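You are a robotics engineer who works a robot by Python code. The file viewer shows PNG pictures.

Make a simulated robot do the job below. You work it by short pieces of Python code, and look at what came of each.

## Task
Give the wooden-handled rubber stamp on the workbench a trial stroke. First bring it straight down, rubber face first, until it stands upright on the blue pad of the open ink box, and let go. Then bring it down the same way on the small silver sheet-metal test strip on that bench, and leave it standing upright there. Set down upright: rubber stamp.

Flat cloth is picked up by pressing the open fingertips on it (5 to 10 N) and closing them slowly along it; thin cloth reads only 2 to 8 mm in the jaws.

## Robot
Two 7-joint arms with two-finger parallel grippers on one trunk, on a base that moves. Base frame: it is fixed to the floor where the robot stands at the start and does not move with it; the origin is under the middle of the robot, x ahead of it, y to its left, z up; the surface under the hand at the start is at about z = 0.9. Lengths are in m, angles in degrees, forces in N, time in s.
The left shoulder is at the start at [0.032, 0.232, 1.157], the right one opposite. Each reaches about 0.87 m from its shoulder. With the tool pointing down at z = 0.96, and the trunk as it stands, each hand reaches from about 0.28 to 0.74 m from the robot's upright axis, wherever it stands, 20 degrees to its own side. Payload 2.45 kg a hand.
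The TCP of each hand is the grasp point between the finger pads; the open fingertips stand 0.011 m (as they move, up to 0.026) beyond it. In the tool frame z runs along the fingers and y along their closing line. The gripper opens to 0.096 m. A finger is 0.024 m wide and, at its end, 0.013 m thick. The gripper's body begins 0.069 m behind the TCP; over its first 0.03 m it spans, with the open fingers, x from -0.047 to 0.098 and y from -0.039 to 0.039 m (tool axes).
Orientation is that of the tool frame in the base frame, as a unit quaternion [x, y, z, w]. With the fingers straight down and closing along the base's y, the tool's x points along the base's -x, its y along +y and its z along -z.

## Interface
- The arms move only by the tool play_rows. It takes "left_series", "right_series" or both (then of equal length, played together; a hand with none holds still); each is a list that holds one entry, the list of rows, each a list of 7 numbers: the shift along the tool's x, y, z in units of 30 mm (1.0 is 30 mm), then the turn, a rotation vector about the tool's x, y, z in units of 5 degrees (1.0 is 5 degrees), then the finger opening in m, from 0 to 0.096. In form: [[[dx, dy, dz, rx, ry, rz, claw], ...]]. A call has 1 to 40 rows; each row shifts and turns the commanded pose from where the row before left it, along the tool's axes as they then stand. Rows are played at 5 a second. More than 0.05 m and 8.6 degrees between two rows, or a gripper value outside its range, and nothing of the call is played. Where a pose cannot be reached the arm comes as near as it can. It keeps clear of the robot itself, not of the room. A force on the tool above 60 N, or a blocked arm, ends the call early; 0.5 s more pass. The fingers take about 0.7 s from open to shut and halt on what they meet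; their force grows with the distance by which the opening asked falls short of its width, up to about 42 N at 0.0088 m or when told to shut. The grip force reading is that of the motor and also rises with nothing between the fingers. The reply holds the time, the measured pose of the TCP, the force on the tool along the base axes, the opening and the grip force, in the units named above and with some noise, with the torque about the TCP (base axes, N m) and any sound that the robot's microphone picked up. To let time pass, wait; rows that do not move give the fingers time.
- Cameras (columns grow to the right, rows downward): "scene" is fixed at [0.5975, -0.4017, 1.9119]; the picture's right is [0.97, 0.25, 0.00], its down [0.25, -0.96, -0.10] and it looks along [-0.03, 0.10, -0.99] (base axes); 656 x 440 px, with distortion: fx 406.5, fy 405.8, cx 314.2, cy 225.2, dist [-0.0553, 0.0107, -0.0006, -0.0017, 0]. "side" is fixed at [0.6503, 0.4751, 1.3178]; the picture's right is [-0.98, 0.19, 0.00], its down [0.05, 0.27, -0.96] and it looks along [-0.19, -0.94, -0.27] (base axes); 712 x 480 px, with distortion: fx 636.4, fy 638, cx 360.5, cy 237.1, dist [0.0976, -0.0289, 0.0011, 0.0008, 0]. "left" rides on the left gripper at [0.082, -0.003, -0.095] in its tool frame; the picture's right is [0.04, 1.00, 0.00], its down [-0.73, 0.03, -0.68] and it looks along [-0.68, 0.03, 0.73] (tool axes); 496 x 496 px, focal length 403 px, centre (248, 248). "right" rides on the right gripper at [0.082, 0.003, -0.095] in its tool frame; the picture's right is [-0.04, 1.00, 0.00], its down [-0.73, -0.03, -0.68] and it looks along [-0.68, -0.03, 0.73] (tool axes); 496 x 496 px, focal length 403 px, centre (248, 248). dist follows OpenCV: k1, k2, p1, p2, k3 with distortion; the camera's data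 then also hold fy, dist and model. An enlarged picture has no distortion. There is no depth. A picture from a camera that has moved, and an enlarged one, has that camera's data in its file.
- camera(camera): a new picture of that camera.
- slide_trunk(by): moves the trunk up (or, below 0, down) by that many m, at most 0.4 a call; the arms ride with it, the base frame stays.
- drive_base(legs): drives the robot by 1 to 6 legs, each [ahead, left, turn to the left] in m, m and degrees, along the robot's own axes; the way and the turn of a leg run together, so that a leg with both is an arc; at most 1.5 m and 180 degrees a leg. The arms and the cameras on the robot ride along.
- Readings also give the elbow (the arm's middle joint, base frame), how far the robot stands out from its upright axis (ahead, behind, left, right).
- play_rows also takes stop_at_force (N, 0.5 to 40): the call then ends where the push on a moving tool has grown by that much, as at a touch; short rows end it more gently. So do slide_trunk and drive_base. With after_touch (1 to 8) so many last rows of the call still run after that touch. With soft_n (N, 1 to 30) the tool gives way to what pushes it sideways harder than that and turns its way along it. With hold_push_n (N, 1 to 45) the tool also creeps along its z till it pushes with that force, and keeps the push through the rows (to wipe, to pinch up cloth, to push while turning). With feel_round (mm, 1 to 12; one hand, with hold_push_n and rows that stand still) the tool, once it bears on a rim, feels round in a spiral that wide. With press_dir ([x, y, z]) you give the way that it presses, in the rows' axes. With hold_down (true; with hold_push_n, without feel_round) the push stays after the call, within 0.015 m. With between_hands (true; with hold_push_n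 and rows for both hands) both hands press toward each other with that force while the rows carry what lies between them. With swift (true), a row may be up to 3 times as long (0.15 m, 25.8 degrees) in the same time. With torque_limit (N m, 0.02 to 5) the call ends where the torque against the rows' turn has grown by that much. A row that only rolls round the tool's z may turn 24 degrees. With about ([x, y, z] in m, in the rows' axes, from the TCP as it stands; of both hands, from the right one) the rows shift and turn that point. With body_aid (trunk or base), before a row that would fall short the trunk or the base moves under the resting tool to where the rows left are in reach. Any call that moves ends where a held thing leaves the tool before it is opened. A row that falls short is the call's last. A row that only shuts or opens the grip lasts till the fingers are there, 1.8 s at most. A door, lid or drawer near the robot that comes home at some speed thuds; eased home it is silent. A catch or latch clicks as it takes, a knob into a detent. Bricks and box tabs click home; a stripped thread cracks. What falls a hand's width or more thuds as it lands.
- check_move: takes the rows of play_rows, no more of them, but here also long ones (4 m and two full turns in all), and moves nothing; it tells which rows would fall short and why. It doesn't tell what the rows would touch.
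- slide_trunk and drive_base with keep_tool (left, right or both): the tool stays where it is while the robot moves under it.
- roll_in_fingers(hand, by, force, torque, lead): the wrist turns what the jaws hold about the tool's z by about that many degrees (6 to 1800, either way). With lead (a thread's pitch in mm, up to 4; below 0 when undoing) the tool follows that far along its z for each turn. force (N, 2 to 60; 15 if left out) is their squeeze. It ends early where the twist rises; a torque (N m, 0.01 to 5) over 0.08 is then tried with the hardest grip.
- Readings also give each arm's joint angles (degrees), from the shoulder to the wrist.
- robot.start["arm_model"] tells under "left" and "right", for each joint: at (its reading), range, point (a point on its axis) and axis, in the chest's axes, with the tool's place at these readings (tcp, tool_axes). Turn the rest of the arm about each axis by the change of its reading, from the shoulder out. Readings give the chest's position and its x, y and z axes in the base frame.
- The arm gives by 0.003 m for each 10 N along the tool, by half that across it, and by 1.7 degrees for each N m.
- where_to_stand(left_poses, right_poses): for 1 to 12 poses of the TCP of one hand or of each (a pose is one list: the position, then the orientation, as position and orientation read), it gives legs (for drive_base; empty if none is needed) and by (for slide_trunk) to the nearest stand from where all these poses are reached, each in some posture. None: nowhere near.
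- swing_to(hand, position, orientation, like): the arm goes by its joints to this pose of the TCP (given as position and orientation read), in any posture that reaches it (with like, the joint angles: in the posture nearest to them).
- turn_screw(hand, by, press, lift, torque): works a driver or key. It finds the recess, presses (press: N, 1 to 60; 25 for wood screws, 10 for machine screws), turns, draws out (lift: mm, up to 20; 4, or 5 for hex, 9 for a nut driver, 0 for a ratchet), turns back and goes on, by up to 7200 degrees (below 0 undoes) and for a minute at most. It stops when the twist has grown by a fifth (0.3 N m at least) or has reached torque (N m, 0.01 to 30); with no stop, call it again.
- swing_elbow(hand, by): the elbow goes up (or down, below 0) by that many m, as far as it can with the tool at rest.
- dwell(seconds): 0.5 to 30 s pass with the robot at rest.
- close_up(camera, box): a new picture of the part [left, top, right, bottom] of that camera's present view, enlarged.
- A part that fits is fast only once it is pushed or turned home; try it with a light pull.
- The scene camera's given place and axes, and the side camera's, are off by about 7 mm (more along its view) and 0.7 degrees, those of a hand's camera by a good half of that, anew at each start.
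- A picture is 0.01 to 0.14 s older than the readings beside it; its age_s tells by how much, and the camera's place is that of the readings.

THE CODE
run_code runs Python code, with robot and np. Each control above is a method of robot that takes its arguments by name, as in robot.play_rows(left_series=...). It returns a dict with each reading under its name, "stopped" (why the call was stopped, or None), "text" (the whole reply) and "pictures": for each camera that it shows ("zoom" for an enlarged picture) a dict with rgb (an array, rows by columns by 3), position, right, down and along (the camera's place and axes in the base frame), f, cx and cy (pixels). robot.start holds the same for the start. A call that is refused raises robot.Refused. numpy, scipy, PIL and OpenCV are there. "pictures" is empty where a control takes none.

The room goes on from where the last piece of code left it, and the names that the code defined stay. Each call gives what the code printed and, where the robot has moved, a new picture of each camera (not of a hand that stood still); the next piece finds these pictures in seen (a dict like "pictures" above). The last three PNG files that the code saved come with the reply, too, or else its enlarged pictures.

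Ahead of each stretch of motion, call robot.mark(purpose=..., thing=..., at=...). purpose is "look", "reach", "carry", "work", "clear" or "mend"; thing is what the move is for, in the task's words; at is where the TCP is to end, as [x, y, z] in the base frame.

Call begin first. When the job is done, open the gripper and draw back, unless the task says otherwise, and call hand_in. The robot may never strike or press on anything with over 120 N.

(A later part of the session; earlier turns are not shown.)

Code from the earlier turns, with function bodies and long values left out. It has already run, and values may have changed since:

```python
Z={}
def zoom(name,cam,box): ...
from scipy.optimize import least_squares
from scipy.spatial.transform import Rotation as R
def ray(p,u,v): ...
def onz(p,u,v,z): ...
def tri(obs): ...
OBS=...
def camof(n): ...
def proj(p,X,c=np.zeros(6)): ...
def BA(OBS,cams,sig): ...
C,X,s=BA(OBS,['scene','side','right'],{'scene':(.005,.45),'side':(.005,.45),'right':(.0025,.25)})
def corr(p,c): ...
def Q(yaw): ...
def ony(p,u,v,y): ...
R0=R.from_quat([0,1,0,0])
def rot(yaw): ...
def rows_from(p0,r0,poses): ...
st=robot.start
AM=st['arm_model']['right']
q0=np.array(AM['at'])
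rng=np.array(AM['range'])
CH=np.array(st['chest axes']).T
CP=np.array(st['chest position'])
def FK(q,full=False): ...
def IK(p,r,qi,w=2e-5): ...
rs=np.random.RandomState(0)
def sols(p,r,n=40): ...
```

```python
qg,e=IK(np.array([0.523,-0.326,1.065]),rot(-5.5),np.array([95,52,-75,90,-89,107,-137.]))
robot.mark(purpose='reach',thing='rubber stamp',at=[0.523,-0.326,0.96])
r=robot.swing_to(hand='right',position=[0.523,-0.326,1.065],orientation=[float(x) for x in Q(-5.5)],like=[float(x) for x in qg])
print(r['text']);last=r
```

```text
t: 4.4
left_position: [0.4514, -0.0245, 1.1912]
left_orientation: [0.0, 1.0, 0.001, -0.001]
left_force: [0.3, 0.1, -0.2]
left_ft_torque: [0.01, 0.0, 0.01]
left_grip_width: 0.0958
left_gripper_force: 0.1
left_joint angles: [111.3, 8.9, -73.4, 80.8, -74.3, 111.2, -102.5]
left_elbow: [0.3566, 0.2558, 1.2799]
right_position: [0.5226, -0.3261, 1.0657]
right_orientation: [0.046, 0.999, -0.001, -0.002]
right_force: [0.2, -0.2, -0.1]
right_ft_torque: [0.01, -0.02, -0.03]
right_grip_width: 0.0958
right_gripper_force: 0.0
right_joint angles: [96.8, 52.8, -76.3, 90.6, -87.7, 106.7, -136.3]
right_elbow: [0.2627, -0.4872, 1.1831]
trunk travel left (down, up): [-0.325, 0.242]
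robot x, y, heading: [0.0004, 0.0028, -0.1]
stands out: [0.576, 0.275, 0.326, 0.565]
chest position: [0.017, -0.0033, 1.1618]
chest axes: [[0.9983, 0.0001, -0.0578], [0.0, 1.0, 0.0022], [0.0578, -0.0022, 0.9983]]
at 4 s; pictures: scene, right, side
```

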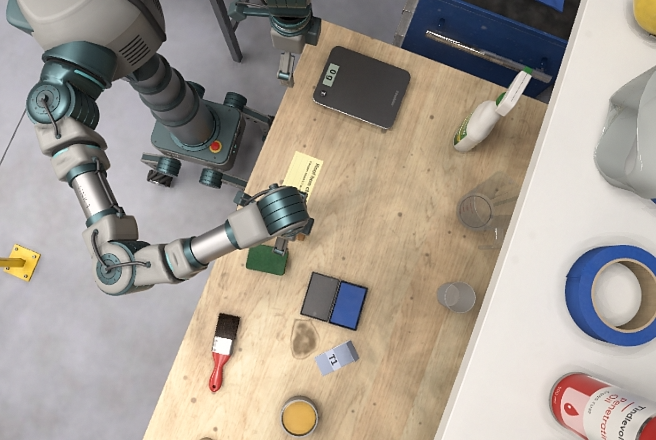

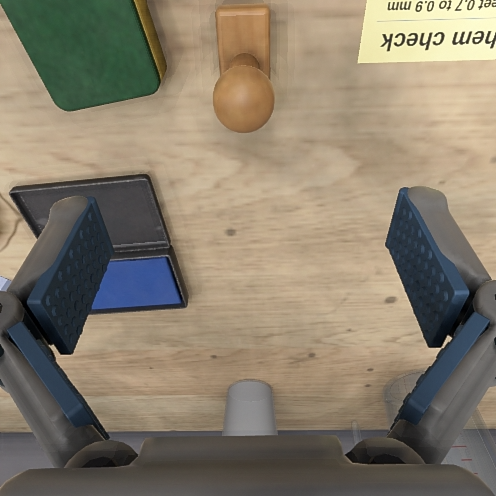

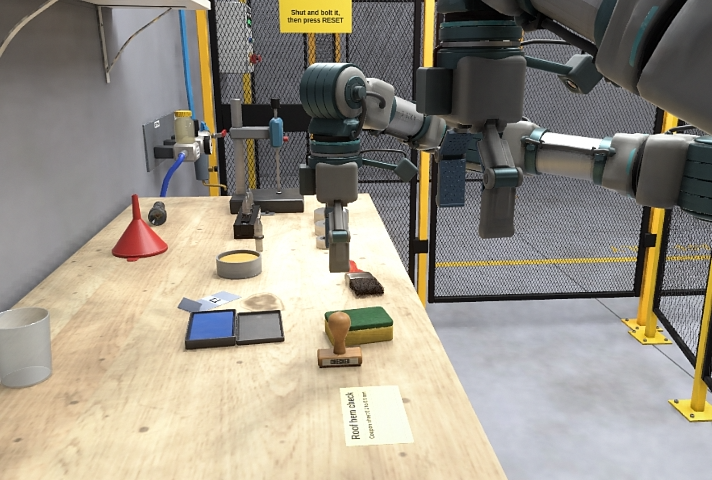

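```python
p=zoom('r2_stamp','right',[174,0,314,140])
print('knob pred',proj(p,X['knob']))
cv=p['rgb'].astype(float)
zoom('sd2','side',[270,200,410,380])
now=last
for dx,dy,th in[(0.015,-0.3,0),(0.025,-0.3,0),(0.035,-0.3,0),(0.05,-0.3,0)]:
    def T(p,yaw): return (R.from_euler('z',-th,degrees=True).apply(np.array(p)-[dx,dy,0]),rot(yaw-th),0.03)
    poses=[([0.523,-0.326,0.96],rot(-5.5),.06),([0.523,-0.326,1.03],rot(-5.5),.03),T([0.699,-0.465,1.03],-91),T([0.699,-0.465,0.973],-91),T([0.699,-0.465,1.02],-91),T([0.70,-0.601,1.02],-139),T([0.70,-0.601,0.96],-139),T([0.70,-0.601,1.06],-139)]
    r=robot.check_move(right_series=[rows_from(now['right_position'],R.from_quat(now['right_orientation']),poses)])
    print(dx,dy,th,r['text'])
```

```text
r2_stamp {'f': 1427.5, 'cx': 262.2, 'cy': 878.6, 'rgb': (496, 496, 3)}
knob pred [254.09992914 362.62816008]
sd2 {'f': 1712.8, 'cx': 410.9, 'cy': 99.6, 'rgb': (481, 712, 3)}
0.015 -0.3 0 every row is in reach
0.025 -0.3 0 every row is in reach
0.035 -0.3 0 every row is in reach
0.05 -0.3 0 every row is in reach
at 4 s; pictures: scene, side, r2_stamp.png, sd2.png
```

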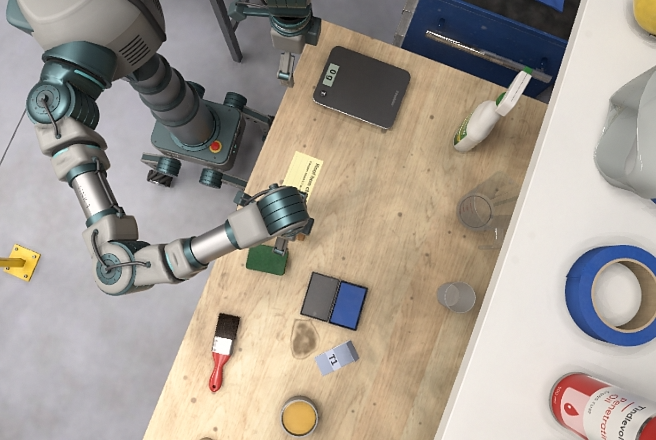

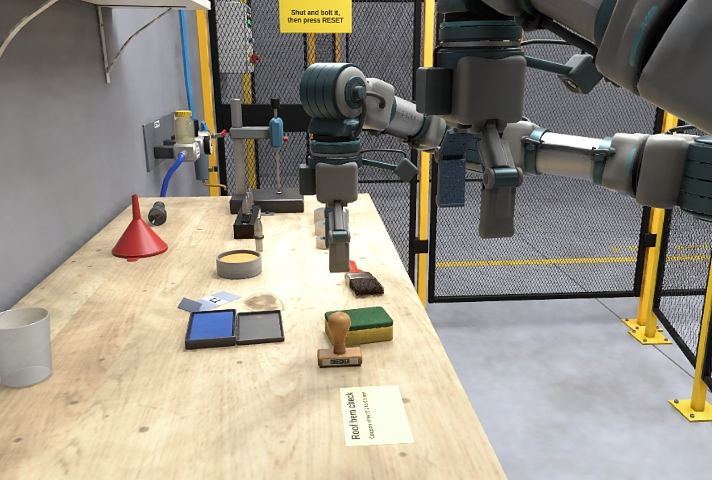

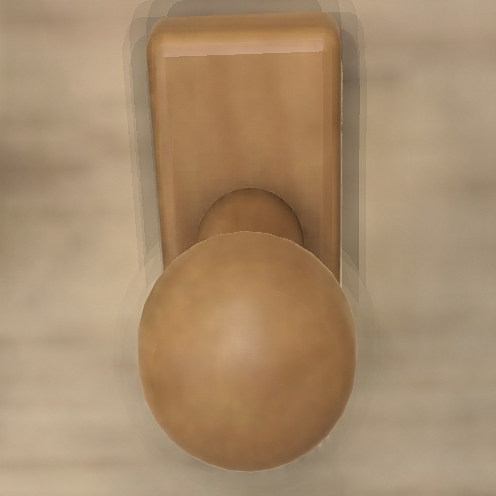

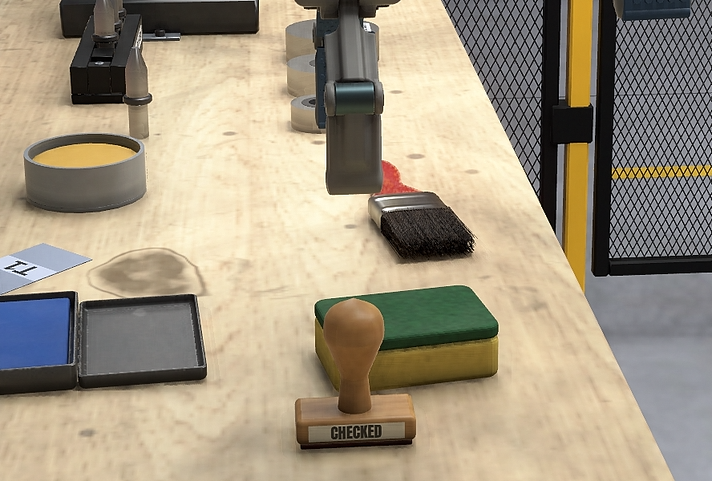

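```python
tp=np.array(now['right_position']);tr=R.from_quat(now['right_orientation'])
ps=corr(Z['sd2'],C['side'])
for y_ in(0.048,0.061):
    print('finger tip pred',proj(ps,tp+tr.apply([0,y_,0.011])).round(1))
print('knob pred side',proj(ps,X['knob']).round(1))
pr=seen['right'] if 'right' in seen else None
pz=Z['r2_stamp'];pf=dict(pz,f=402.9,cx=248,cy=248)
for x_ in(0.012,-0.012):
    for y_ in(-0.048,0.048): print(x_,y_,proj(pf,tp+tr.apply([x_,y_,0.011])).round(1))
print(onz(pz,247.5,351,0.9603).round(4), onz(pz,250.5,240,0.917).round(4))
print(tri([('r_stamp',268,363),('r2_stamp',247.5,351)]))
zoom('r2_f','right',[40,150,460,370]);
```

```text
finger tip pred [360.9 184.5]
finger tip pred [363.  193.6]
knob pred side [354.  329.1]
0.012 -0.048 [ 91.4 192.2]
0.012 0.048 [397.1 181.4]
-0.012 -0.048 [111.9 247.6]
-0.012 0.048 [382.7 239.1]
[ 0.5214 -0.327   0.9603] [ 0.5208 -0.3267  0.917 ]
(array([ 0.52039932, -0.32685027,  0.96295083]), [np.float64(0.1), np.float64(0.1)])
r2_f {'f': 475.8, 'cx': 245.6, 'cy': 233.8, 'rgb': (496, 496, 3)}
at 4 s; pictures: r2_f.png
```

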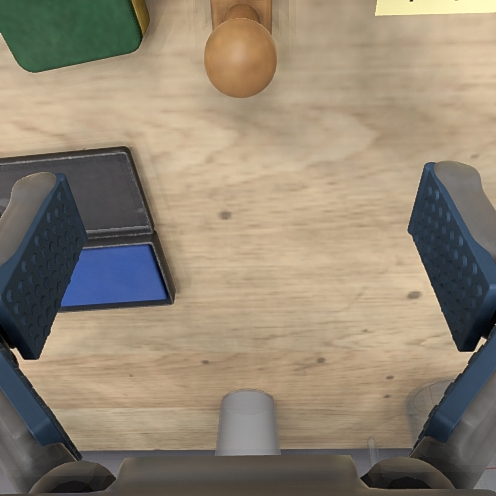

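```python
def axes(p): return np.array([p['right'],p['down'],p['along']]).T
def corr(p,c):
    A=axes(p);A2=A@R.from_rotvec(c[3:]).as_matrix();q=dict(p);q['position']=p['position']+A@c[:3]
    q['right'],q['down'],q['along']=A2.T;return q
def proj(p,X,c=None):
    if c is not None:p=corr(p,c)
    d=np.asarray(X)-p['position'];z=d@p['along'];return np.array([p['cx']+p['f']*(d@p['right'])/z,p['cy']+p['f']*(d@p['down'])/z])
def camof(n): return 'scene' if n.startswith('sc') else 'side' if n.startswith('sd') else 'right'
def BA(OBS,KNOWN,cams=['scene','side','right'],sig={'scene':(.005,.45),'side':(.005,.45),'right':(.0025,.3)}):
    keys=list(OBS);X0=np.array([tri(OBS[k])[0] for k in keys]);nc=len(cams)
    def res(v):
        C=v[:6*nc].reshape(nc,6);X=v[6*nc:].reshape(-1,3);r=[]
        P={n:corr(p,C[cams.index(camof(n))]) for n,p in Z.items()}
        for i,c in enumerate(cams):
            r+=list(C[i,:3]/sig[c][0])+list(C[i,3:]/np.radians(sig[c][1]))
        for k,x in zip(keys,X):
            for n,u,w in OBS[k]:
                r+=list((proj(P[n],x)-[u,w])/(5 if k=='knob' else 2))
        for n,x,u,w,s_ in KNOWN: r+=list((proj(P[n],x)-[u,w])/s_)
        return np.array(r)
    s=least_squares(res,np.r_[np.zeros(6*nc),X0.ravel()],loss='soft_l1',x_scale=0.01)
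    C=s.x[:6*nc].reshape(nc,6);X=s.x[6*nc:].reshape(-1,3)
    return dict(zip(cams,C)),dict(zip(keys,X)),s
OBS['knob']=[('sc_stamp',325.5,207),('r_stamp',268,363),('sd_stamp',351,140),('r2_stamp',247.5,351)]
OBS['bx_+x+y']=OBS['bx_+x+y'][:3]+[('r2_f',175,302)]
OBS['bx_-x+y']=OBS['bx_-x+y'][:3]+[('r2_f',156,241)]
OBS['lid_+y']=OBS['lid_+y'][:3]+[('r2_f',131,150)]
KN=[('sd2',tp+tr.apply([0,0.059,0.011]),354.5,193,np.array([1.5,3])),
    ('r2_f',tp+tr.apply([0.011,-0.048,0.011]),63,174,3),('r2_f',tp+tr.apply([-0.011,-0.048,0.011]),87,240,3),
    ('r2_f',tp+tr.apply([0.011,0.048,0.011]),426,164,3),('r2_f',tp+tr.apply([-0.011,0.048,0.011]),408,231,3)]
C,X,s=BA(OBS,KN)
print(np.sqrt(np.mean(s.fun**2)),s.fun[-10:].round(1))
for k in C:print(k,(C[k][:3]*1000).round(1),np.degrees(C[k][3:]).round(2))
for k in X:print(k,X[k].round(4))
```

```text
0.44817895330781143 [ 0.5 -0.3  0.6  1.2 -0.2 -0.9 -0.6  0.5  0.1 -1.2]
scene [-1.9 -1.   0.7] [ 0.45 -0.23 -0.54]
side [1.9 2.4 2.1] [-0.22  0.01 -0.34]
right [-0.9 -1.4  0.2] [ 0.2   0.04 -0.04]
knob [ 0.5194 -0.3273  0.9596]
bx_-x+y [ 0.6604 -0.4098  0.9138]
bx_+x+y [ 0.7322 -0.4112  0.913 ]
bx_+x-y [ 0.7308 -0.52    0.9124]
bx_-x-y [ 0.6592 -0.5185  0.9129]
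lid_+y [ 0.5891 -0.4087  0.9069]
lid_-y [ 0.5874 -0.5169  0.9066]
pad_+x-y [ 0.7255 -0.5148  0.9105]
pad_-x-y [ 0.6639 -0.514   0.9108]
pad_+x+y [ 0.7269 -0.4163  0.9105]
A [ 0.6492 -0.6099  0.8976]
B [ 0.6814 -0.6472  0.8976]
C [ 0.7239 -0.5451  0.8977]
D [ 0.7566 -0.5827  0.8968]
E [ 0.7134 -0.5543  0.9121]
F [ 0.7462 -0.5914  0.9116]
L1 [ 0.6718 -0.5906  0.898 ]
L2 [ 0.6866 -0.5773  0.8977]
L3 [ 0.7189 -0.6143  0.8975]
L4 [ 0.704  -0.6281  0.8976]
at 4 s; pictures: none, as the robot has not moved
```

```python
def ease(n):
    t=np.arange(1,n+1)/n;return (1-np.cos(np.pi*t))/2
def play(poses,**k):
    global last
    rows=rows_from(last['right_position'],R.from_quat(last['right_orientation']),poses)
    last=robot.play_rows(right_series=[rows],**k)
    print({a:last[a] for a in('t','stopped','right_position','right_orientation','right_force','right_grip_width','right_gripper_force','right_joint angles')})
    extra=[l for l in last['text'].splitlines() if not l.startswith(('left_','right_','t:','chest','trunk','stands'))]
    print(extra);return last
p0=np.array(last['right_position']);g=np.array([0.5194,-0.3275,0.959])
poses=[]
for i,s_ in enumerate(ease(8)):
    p_=p0+(g-p0)*np.array([min(1,2*s_),min(1,2*s_),s_]);poses.append((p_,rot(-5.5),max(0.056,0.096-0.008*(i+1))))
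poses+=[(g,rot(-5.5),0.056),(g,rot(-5.5),0.038),(g,rot(-5.5),0.023),(g,rot(-5.5),0.023)]
robot.mark(purpose='reach',thing='rubber stamp',at=g.tolist())
play(poses)
zoom('sd3','side',[280,280,400,380]);
```

```text
{'t': 7.4, 'stopped': None, 'right_position': [0.5193, -0.3267, 0.9597], 'right_orientation': [0.05, 0.999, -0.001, 0.0], 'right_force': [0.8, -0.1, 0.5], 'right_grip_width': 0.0307, 'right_gripper_force': 25.0, 'right_joint angles': [86.2, 55.6, -79.2, 94.9, -93.8, 95.4, -135.4]}
["right joints allow a turn about the tool's z of: [310.0, -30.0]", 'robot x, y, heading: [0.0004, 0.0028, -0.1]']
sd3 {'f': 3092.2, 'cx': 455.4, 'cy': -207.7, 'rgb': (481, 712, 3)}
at 7 s; pictures: scene, right, side, sd3.png
```

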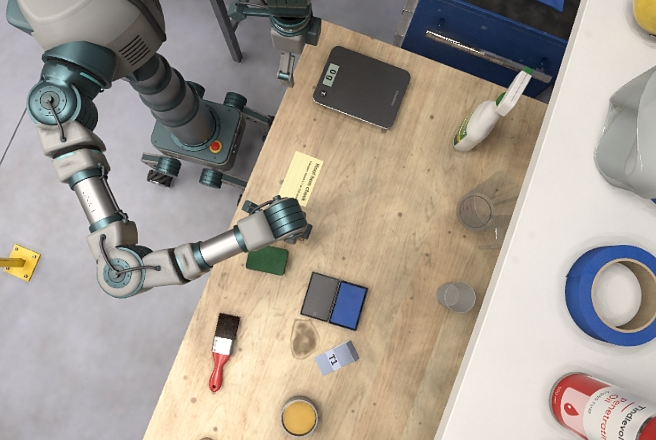

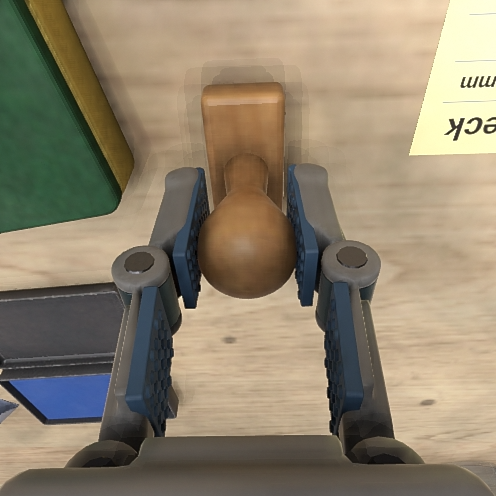

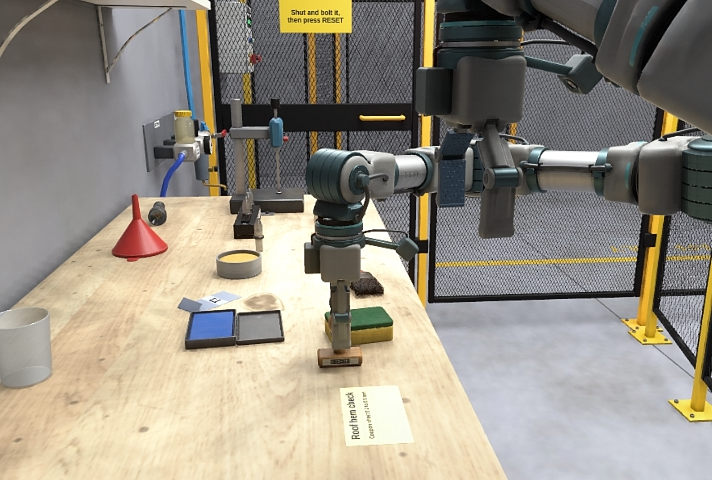

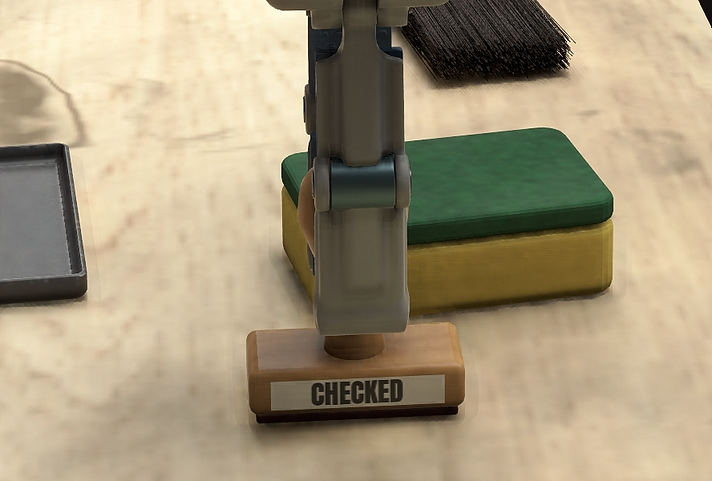

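```python
pw=corr(zoom('sc_w2','scene',[130,130,300,245]),C['scene'])
p=corr(Z['sc_wheels'],C['scene'])
for nm,(u,v,z) in {'rear wheel back':(100,325,.06),'rear wheel front':(185,348,.06),'front wheel back':(407,405,.06),'rear knee':(82,245,.22),'hipR':(168,280,.22),'hipF':(316,315,.22),'FL wheel back':(508,110,.06),'FL knee':(518,125,.2),'edgeA':(570,12,.9),'edgeB':(398,440,.9)}.items():
    print(nm,onz(p,u,v,z).round(3))
Z.pop('sc_w2');
held_ref=robot.close_up(camera='right',box=[170,60,320,310])['pictures']['zoom']
```

```text
sc_w2 {'f': 1547.2, 'cx': 709.5, 'cy': 367.1, 'rgb': (444, 656, 3)}
rear wheel back [-0.274 -0.21   0.06 ]
rear wheel front [-0.15 -0.21  0.06]
front wheel back [ 0.169 -0.206  0.06 ]
rear knee [-0.252 -0.134  0.22 ]
hipR [-0.133 -0.149  0.22 ]
hipF [ 0.062 -0.142  0.22 ]
FL wheel back [0.187 0.235 0.06 ]
FL knee [0.236 0.17  0.2  ]
edgeA [0.397 0.034 0.9  ]
edgeB [ 0.363 -0.322  0.9  ]
at 7 s; pictures: sc_w2.png
```

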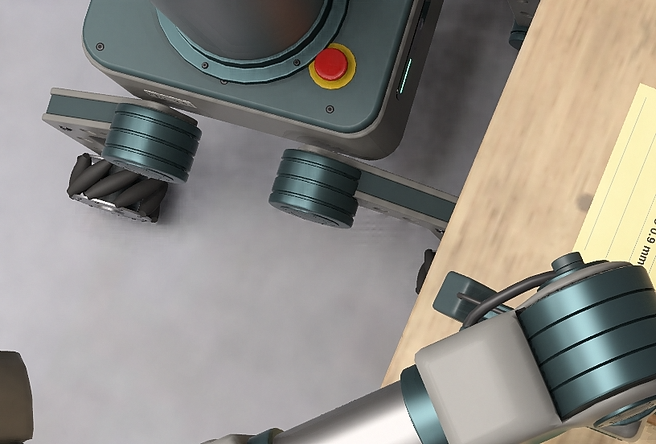

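```python
def sm(t): t=np.clip(t,0,1);return (1-np.cos(np.pi*t))/2
def trap(t,a=0.22):
    t=float(np.clip(t,0,1));v=1/(1-a)
    return v*t*t/(2*a) if t<a else 1-v*(1-t)**2/(2*a) if t>1-a else v*(t-a/2)
G=0.023
p0=np.array(last['right_position']);g=np.array([0.632,-0.428,1.025]);N=17
poses=[]
for i in range(1,N+1):
    a=trap((i-2)/(N-2));b=sm(i/6)
    poses.append((p0+(g-p0)*[a,a,b],rot(-5.7+(-90.8+5.7)*a),G))
chk=robot.check_move(right_series=[rows_from(p0,R.from_quat(last['right_orientation']),poses)]);print(chk['text'])
if 'every row is in reach' in chk['text']:
    robot.mark(purpose='carry',thing='rubber stamp to the blue pad of the ink box',at=[0.695,-0.465,0.973])
    play(poses)
```

```text
every row is in reach
{'t': 11.1, 'stopped': None, 'right_position': [0.6319, -0.4288, 1.0227], 'right_orientation': [0.712, 0.703, 0.003, 0.002], 'right_force': [0.7, -0.2, -0.8], 'right_grip_width': 0.0307, 'right_gripper_force': 25.4, 'right_joint angles': [96.5, 40.5, -80.0, 47.6, -96.5, 100.0, -82.6]}
["right joints allow a turn about the tool's z of: [250.0, -80.0]", 'robot x, y, heading: [0.0004, 0.0028, -0.1]']
at 11 s; pictures: scene, right, side
```

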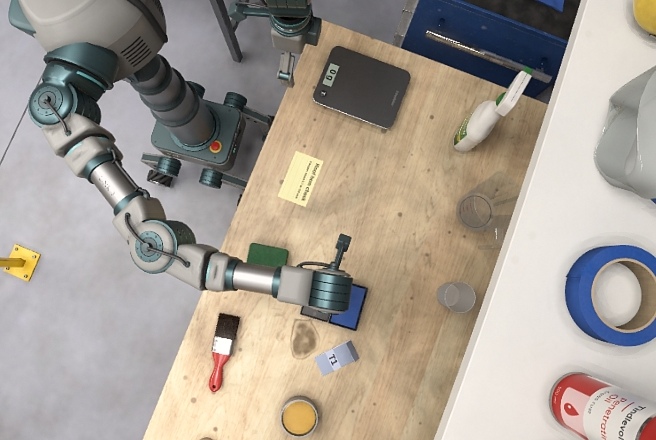

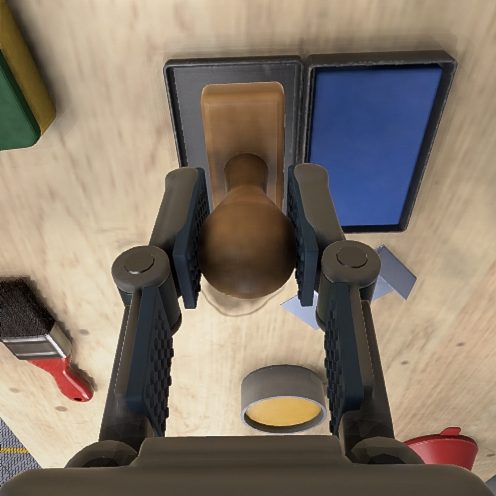

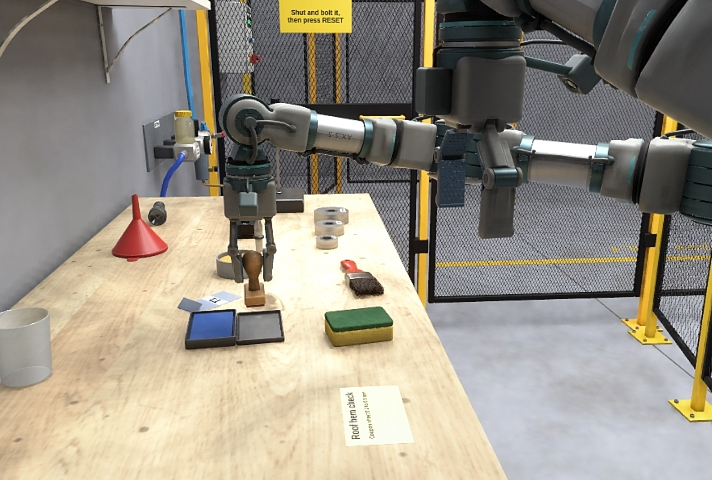

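```python
zoom('r3_box','right',[155,30,465,340])
zoom('sd4','side',[170,230,320,360])
tp3=np.array(last['right_position']);tr3=R.from_quat(last['right_orientation'])
robot.mark(purpose='carry',thing='rubber stamp to the blue pad of the ink box',at=[0.695,-0.465,0.973])
last=robot.drive_base(legs=[[0.025,-0.29,0]],keep_tool='right')
print(last['text'])
```

```text
r3_box {'f': 644.7, 'cx': 148.8, 'cy': 348.8, 'rgb': (496, 496, 3)}
sd4 {'f': 2371.1, 'cx': 783.1, 'cy': 26.2, 'rgb': (481, 712, 3)}
t: 17.5
left_position: [0.4775, -0.3109, 1.1909]
left_orientation: [0.0, 1.0, 0.001, -0.001]
left_force: [-0.4, 0.2, 0.4]
left_ft_torque: [0.01, -0.01, 0.01]
left_grip_width: 0.0958
left_gripper_force: 0.0
left_joint angles: [111.9, 8.6, -73.2, 80.3, -74.1, 111.6, -102.5]
left_elbow: [0.3785, -0.0311, 1.2741]
right_position: [0.6319, -0.4256, 1.0225]
right_orientation: [0.712, 0.702, 0.003, 0.0]
right_force: [-0.8, -1.0, -0.8]
right_ft_torque: [0.02, -0.03, -0.03]
right_grip_width: 0.0307
right_gripper_force: 24.8
right_joint angles: [94.7, 22.7, -78.6, 68.2, -93.6, 101.1, -44.0]
right_elbow: [0.3847, -0.6234, 1.1715]
trunk travel left (down, up): [-0.325, 0.241]
robot x, y, heading: [0.0249, -0.2841, -0.2]
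stands out: [0.66, 0.278, 0.325, 0.415]
chest position: [0.0434, -0.2876, 1.1566]
chest axes: [[0.9981, -0.0014, -0.0616], [0.0014, 1.0, 0.0013], [0.0616, -0.0014, 0.9981]]
at 18 s; pictures: scene, right, left, side, r3_box.png, sd4.png
```

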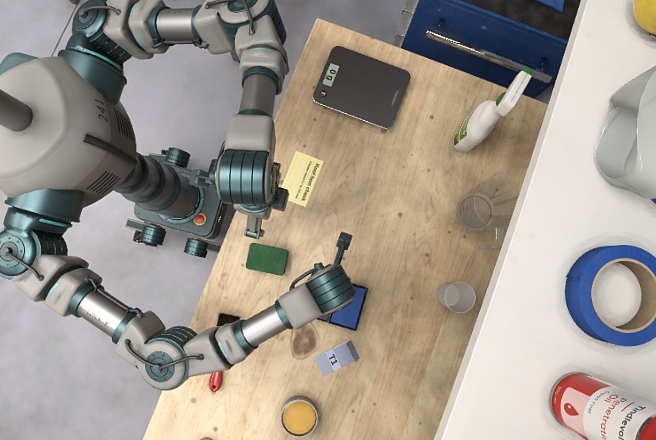

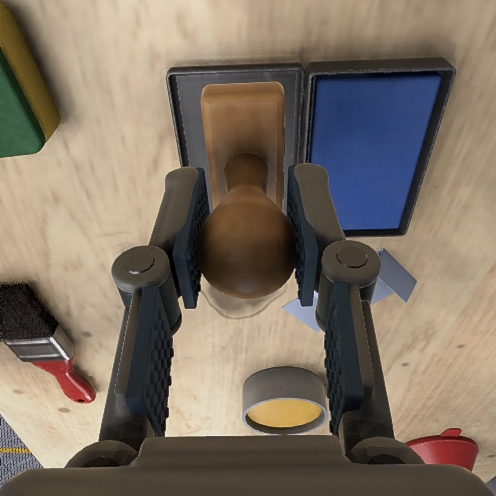

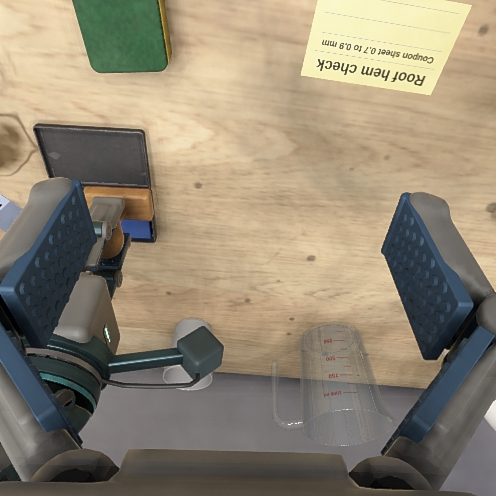

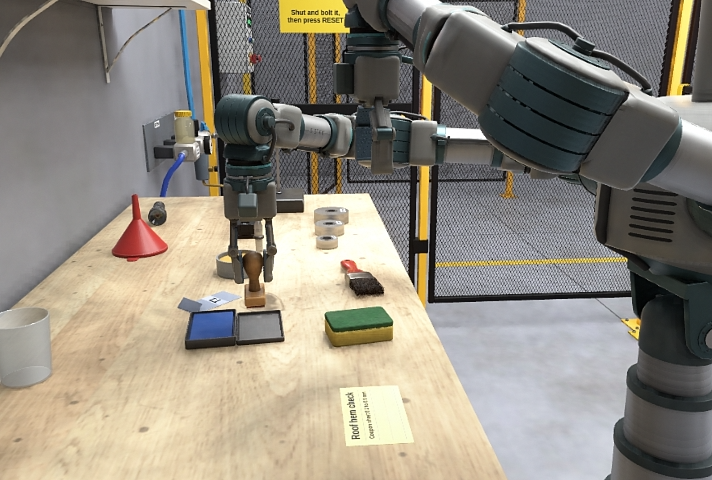

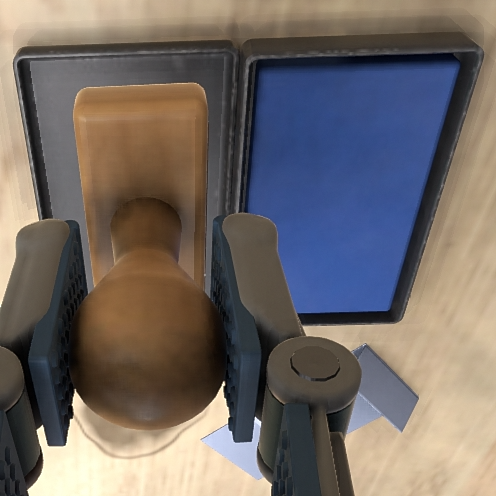

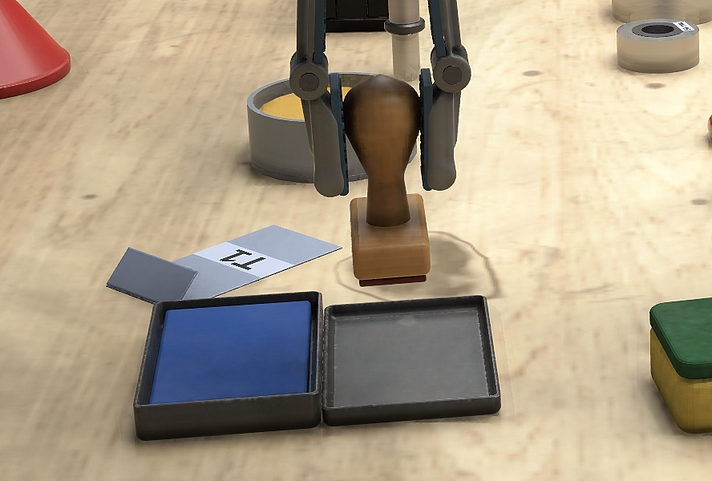

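```python
for k,uv in {'bx_-x+y':(243,50),'bx_+x+y':(484,47),'bx_+x-y':(401,324),'lid_+y':(13,55),'A':(201,438),'C':(364,343),'D':(419,398),'F':(402,431)}.items():
    print(k,(proj(Z['r3_box'],X[k],C['right'])-uv).round(1));OBS[k]=OBS[k]+[('r3_box',*uv)]
KN.append(('sd4',tp3,382,120,np.array([1.5,6])))
C,X,s=BA(OBS,KN);print(np.sqrt(np.mean(s.fun**2)),s.fun[-12:].round(1))
padc=np.mean([X[k] for k in X if k.startswith('bx')],0);print('pad',padc,X['pad_+x-y'])
b=X['bx_-x+y']-X['bx_-x-y']+X['bx_+x+y']-X['bx_+x-y'];pyaw=np.degrees(np.arctan2(b[1],b[0]))-180;print(pyaw)
u=X['C']-X['A']+X['D']-X['B'];u/=np.linalg.norm(u);m=(X['A']+X['B'])/2;stripc=m+u*0.041;syaw=np.degrees(np.arctan2(u[1],u[0]))-180;print(stripc,syaw)
p0=np.array(last['right_position']);g=np.array([padc[0],padc[1],1.002]);N=7
poses=[(p0+(g-p0)*[sm(i/6),sm(i/6),sm((i-2)/5)],rot(pyaw),G) for i in range(1,N+1)]
more=[(g-[0,0,.03],rot(pyaw),G),(g+[0,0,.02],rot(pyaw),G),([*stripc[:2],1.02],rot(syaw),G),([*stripc[:2],.958],rot(syaw),G),([*stripc[:2],1.07],rot(syaw),G)]
chk=robot.check_move(right_series=[rows_from(p0,R.from_quat(last['right_orientation']),poses+more)]);print(chk['text'])
if 'every row is in reach' in chk['text'] and np.linalg.norm(padc[:2]-[0.6955,-0.465])<0.005:
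    play(poses)
    zoom('sd5','side',[150,250,300,370]);
```

```text
bx_-x+y [-2.  -2.7]
bx_+x+y [-1.1 -9.4]
bx_+x-y [-0.6 -6.1]
lid_+y [-6.  -5.7]
A [-1.2 -0.2]
C [ 0.1 -2.9]
D [-1.7 -5.1]
F [-1.  -2.9]
0.5014845564389574 [ 0.9 -0.4  1.2  1.2  0.4 -1.1 -0.8  0.6 -0.  -1.2 -0.8 -0.9]
pad [ 0.69609908 -0.46646866  0.91310174] [ 0.72599674 -0.51650504  0.91067951]
-90.76013888238393
[ 0.69661599 -0.60358646  0.89775688] -139.33027224039418
every row is in reach
{'t': 20.1, 'stopped': None, 'right_position': [0.6955, -0.4668, 1.0017], 'right_orientation': [0.711, 0.703, 0.0, 0.003], 'right_force': [-0.7, 1.0, -0.1], 'right_grip_width': 0.0307, 'right_gripper_force': 25.1, 'right_joint angles': [95.0, 15.3, -80.8, 42.5, -96.5, 97.5, -62.4]}
["right joints allow a turn about the tool's z of: [230.0, -100.0]", 'robot x, y, heading: [0.025, -0.284, -0.2]']
sd5 {'f': 2569.2, 'cx': 898.4, 'cy': -51.3, 'rgb': (481, 712, 3)}
at 20 s; pictures: scene, right, side, sd5.png
```

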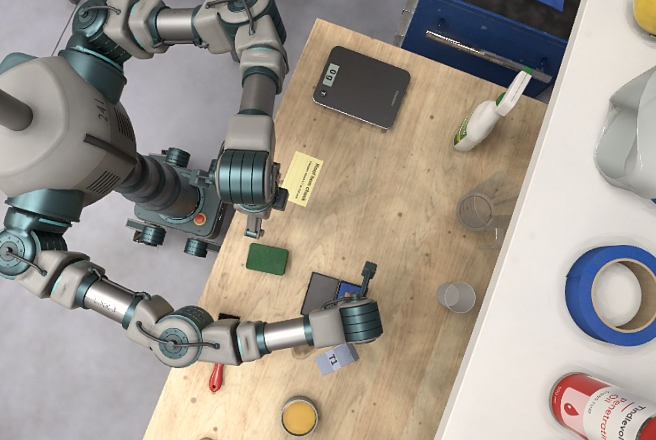

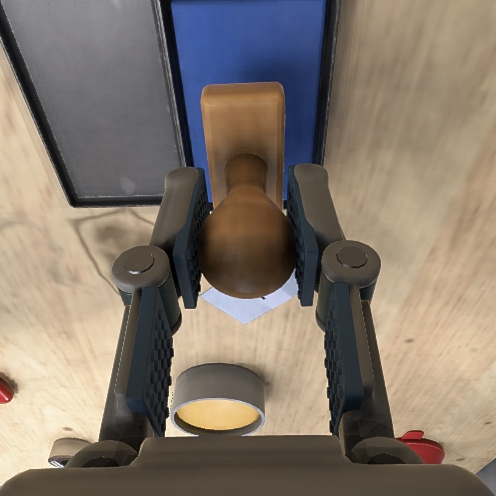

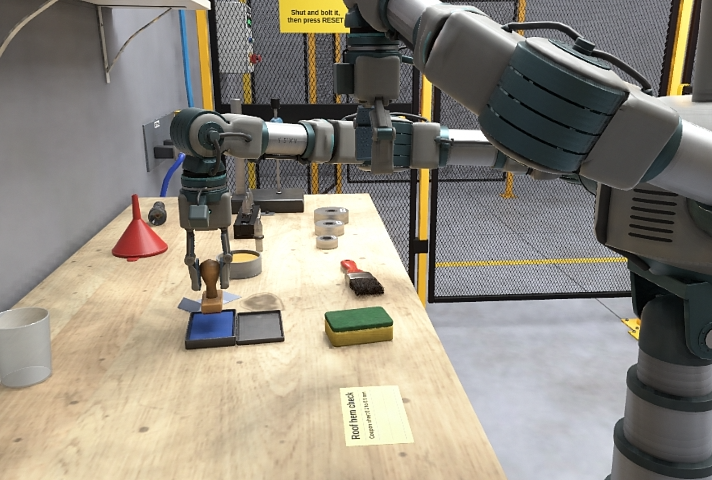

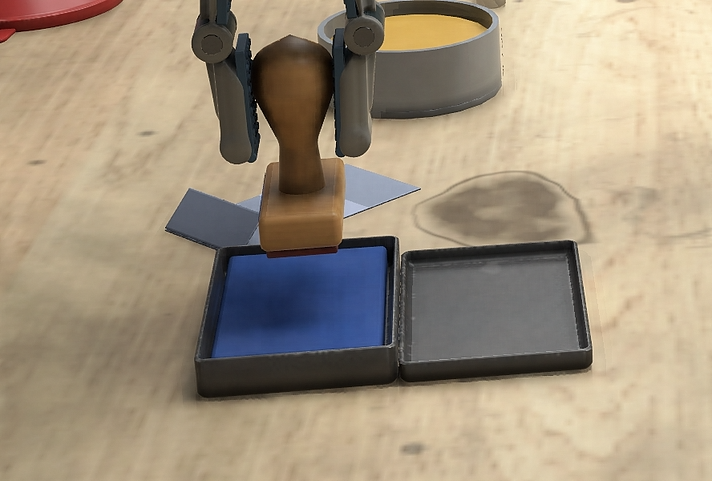

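```python
zs=[0.997,0.992,0.987,0.982,0.978,0.9755,0.9735,0.972,0.9705,0.969,0.9675]
robot.mark(purpose='carry',thing='rubber stamp down on the blue pad',at=[0.696,-0.4665,0.972])
play([([0.6958,-0.4666,z],rot(pyaw),G) for z in zs],stop_at_force=3.5)
zoom('sd6','side',[150,250,300,370]);
```

```text
{'t': 22.7, 'stopped': "stopped in row 10 (right hand): the force on the tool changed by as much as was asked; the commanded pose now lies on the row's line, as far along as the tool got", 'right_position': [0.6964, -0.4673, 0.9725], 'right_orientation': [0.712, 0.702, 0.002, -0.003], 'right_force': [0.1, -0.1, 0.4], 'right_grip_width': 0.0307, 'right_gripper_force': 24.9, 'right_joint angles': [92.5, 15.7, -81.1, 43.1, -96.8, 95.1, -62.3]}
["right joints allow a turn about the tool's z of: [230.0, -100.0]", 'robot x, y, heading: [0.0249, -0.284, -0.2]', "stopped in row 10 (right hand): the force on the tool changed by as much as was asked; the commanded pose now lies on the row's line, as far along as the tool got"]
sd6 {'f': 2569.2, 'cx': 898.4, 'cy': -51.3, 'rgb': (481, 712, 3)}
at 23 s; pictures: scene, right, side, sd6.png
```

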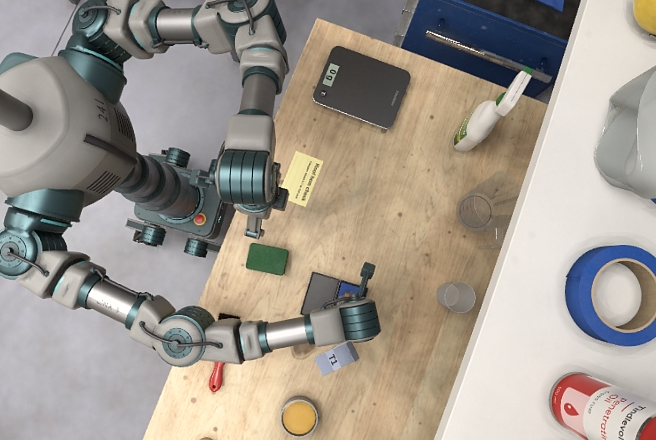

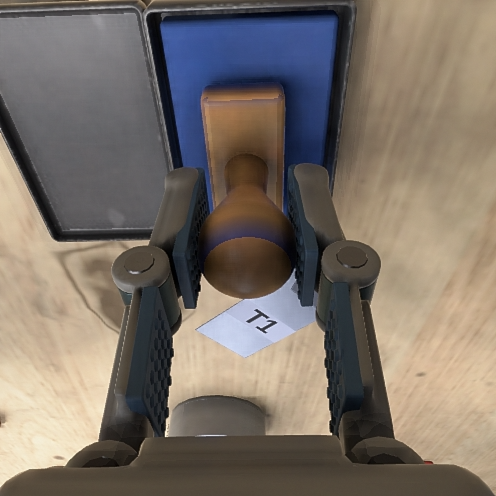

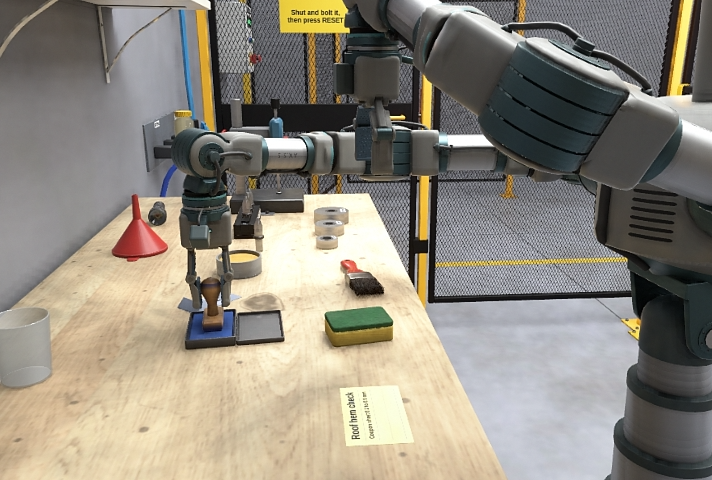

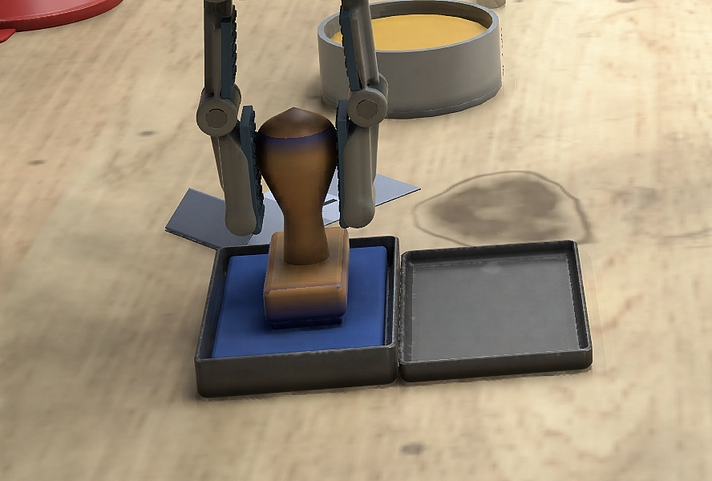

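```python
pc=np.array(last['right_position']);rc=R.from_quat(last['right_orientation'])
robot.mark(purpose='clear',thing='rubber stamp, let go on the blue pad',at=pc.tolist())
play([(pc,rc,w) for w in(0.04,0.088,0.088,0.088,0.088,0.088,0.088,0.088)])
zoom('sd7','side',[150,250,300,370]);
zoom('r7','right',[130,30,370,310]);
```

```text
{'t': 25.3, 'stopped': None, 'right_position': [0.6961, -0.4672, 0.9723], 'right_orientation': [0.712, 0.703, -0.001, 0.0], 'right_force': [0.3, 0.9, 0.9], 'right_grip_width': 0.0879, 'right_gripper_force': 0.1, 'right_joint angles': [92.5, 15.6, -81.3, 43.1, -96.9, 95.2, -62.2]}
["right joints allow a turn about the tool's z of: [230.0, -100.0]", 'robot x, y, heading: [0.0249, -0.284, -0.2]']
sd7 {'f': 2569.2, 'cx': 898.4, 'cy': -51.3, 'rgb': (481, 712, 3)}
r7 {'f': 713.7, 'cx': 244.5, 'cy': 386.2, 'rgb': (496, 496, 3)}
at 25 s; pictures: scene, right, side, sd7.png, r7.png
```

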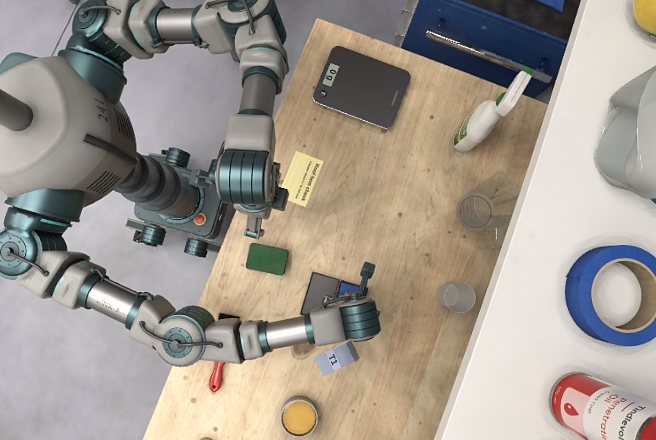

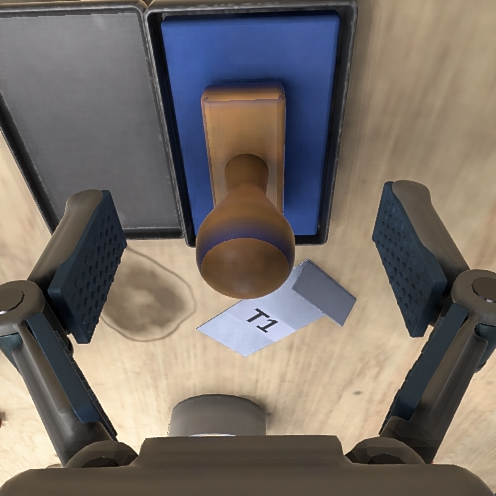

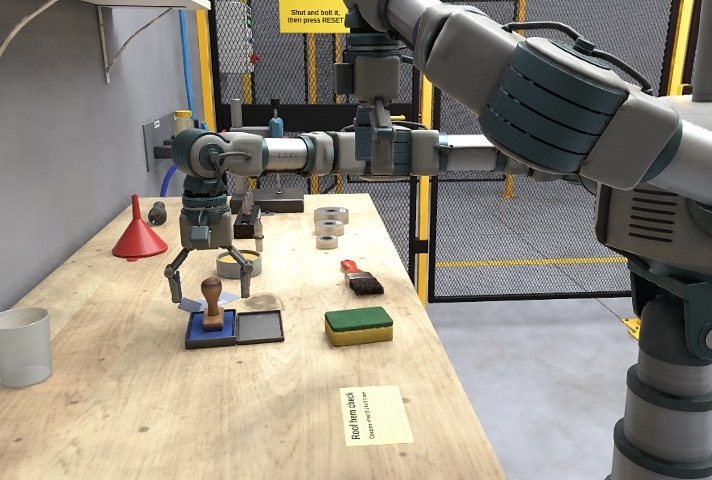

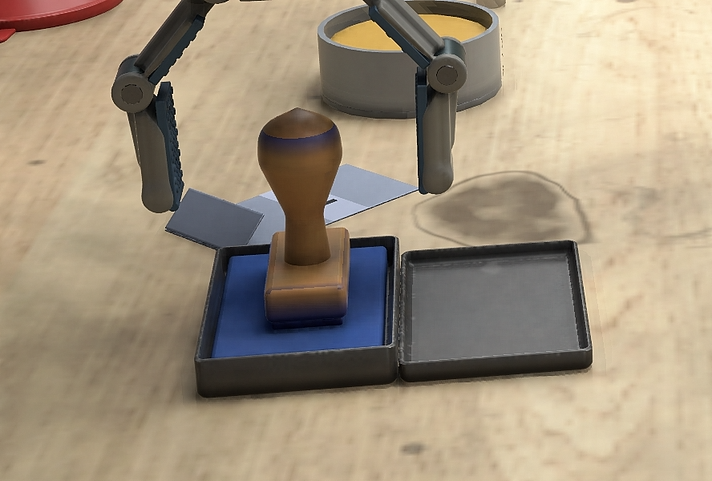

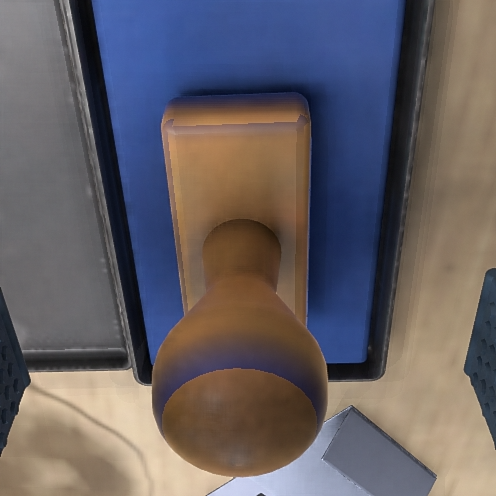

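```python
p=zoom('r8','right',[185,215,370,400])
for k in 'ABCDEF': print(k,proj(p,X[k],C['right']).round(1))
robot.mark(purpose='reach',thing='rubber stamp',at=pc.tolist())
play([(pc,rc,w) for w in(0.04,G,G)]);
```

```text
r8 {'f': 1080.2, 'cx': 168.9, 'cy': 88.5, 'rgb': (496, 496, 3)}
A [ 27.7 308.5]
B [159.7 385.6]
C [327.1 120.5]
D [458.1 227.3]
E [283.5 200.5]
F [420.3 300.3]
{'t': 26.4, 'stopped': None, 'right_position': [0.6954, -0.4665, 0.9725], 'right_orientation': [0.712, 0.702, 0.002, -0.006], 'right_force': [-0.1, 0.1, -0.1], 'right_grip_width': 0.0305, 'right_gripper_force': 24.1, 'right_joint angles': [92.4, 15.6, -81.0, 42.8, -96.5, 95.2, -62.5]}
["right joints allow a turn about the tool's z of: [230.0, -100.0]", 'robot x, y, heading: [0.025, -0.284, -0.2]']
at 26 s; pictures: scene, right, side, r8.png
```

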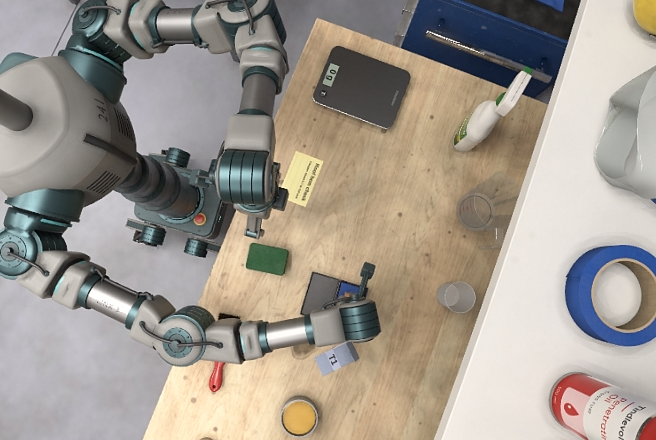

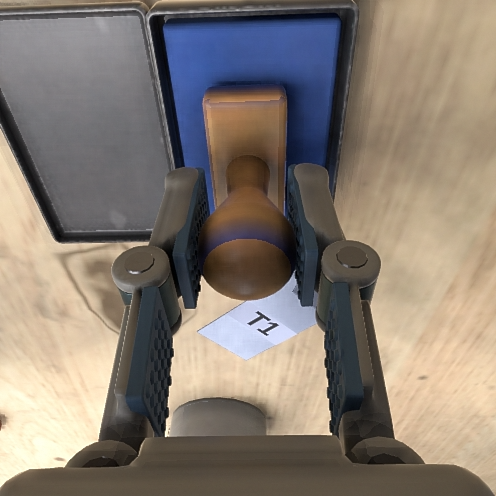

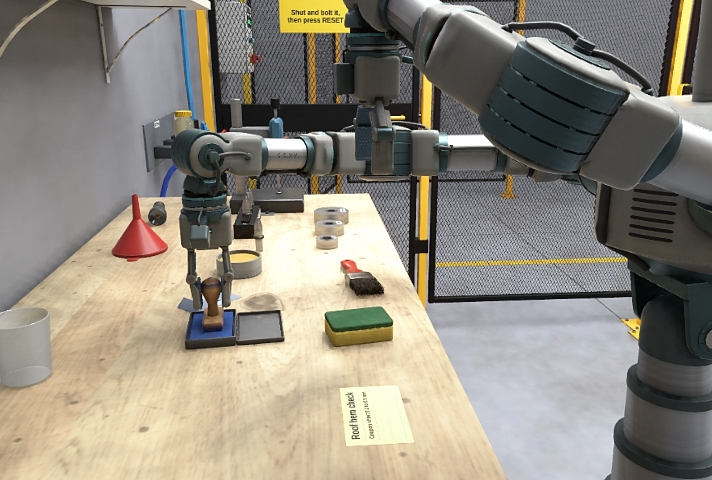

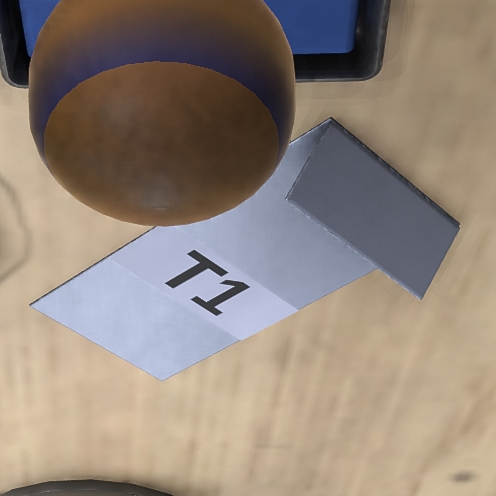

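```python
tgt=m+u*0.044+[0.0007,0.0007,0]
p0=np.array(last['right_position']);N=14
poses=[]
for i in range(1,N+1):
    a=trap((i-3)/(N-4),0.3);z=p0[2]+(1.015-p0[2])*sm(i/5)+(0.992-1.015)*sm((i-9)/5)
    poses.append(([*(p0[:2]+(tgt[:2]-p0[:2])*a),z],rot(pyaw+(syaw-pyaw)*a),G))
chk=robot.check_move(right_series=[rows_from(p0,R.from_quat(last['right_orientation']),poses)]);print(chk['text'],tgt)
if 'every row is in reach' in chk['text']:
    robot.mark(purpose='carry',thing='rubber stamp to the sheet-metal test strip',at=[float(tgt[0]),float(tgt[1]),0.96])
    play(poses)
    zoom('sd8','side',[150,240,300,360]);
```

```text
every row is in reach [ 0.69959142 -0.60093137  0.89775179]
{'t': 29.5, 'stopped': None, 'right_position': [0.7, -0.6008, 0.9922], 'right_orientation': [0.938, 0.346, 0.002, 0.001], 'right_force': [0.8, -0.2, -0.2], 'right_grip_width': 0.0305, 'right_gripper_force': 24.7, 'right_joint angles': [94.3, 25.7, -80.5, 39.2, -97.5, 96.6, -27.5]}
["right joints allow a turn about the tool's z of: [200.0, -140.0]", 'robot x, y, heading: [0.0249, -0.284, -0.2]']
sd8 {'f': 2569.2, 'cx': 898.4, 'cy': -11.5, 'rgb': (481, 712, 3)}
at 30 s; pictures: scene, right, side, sd8.png
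```

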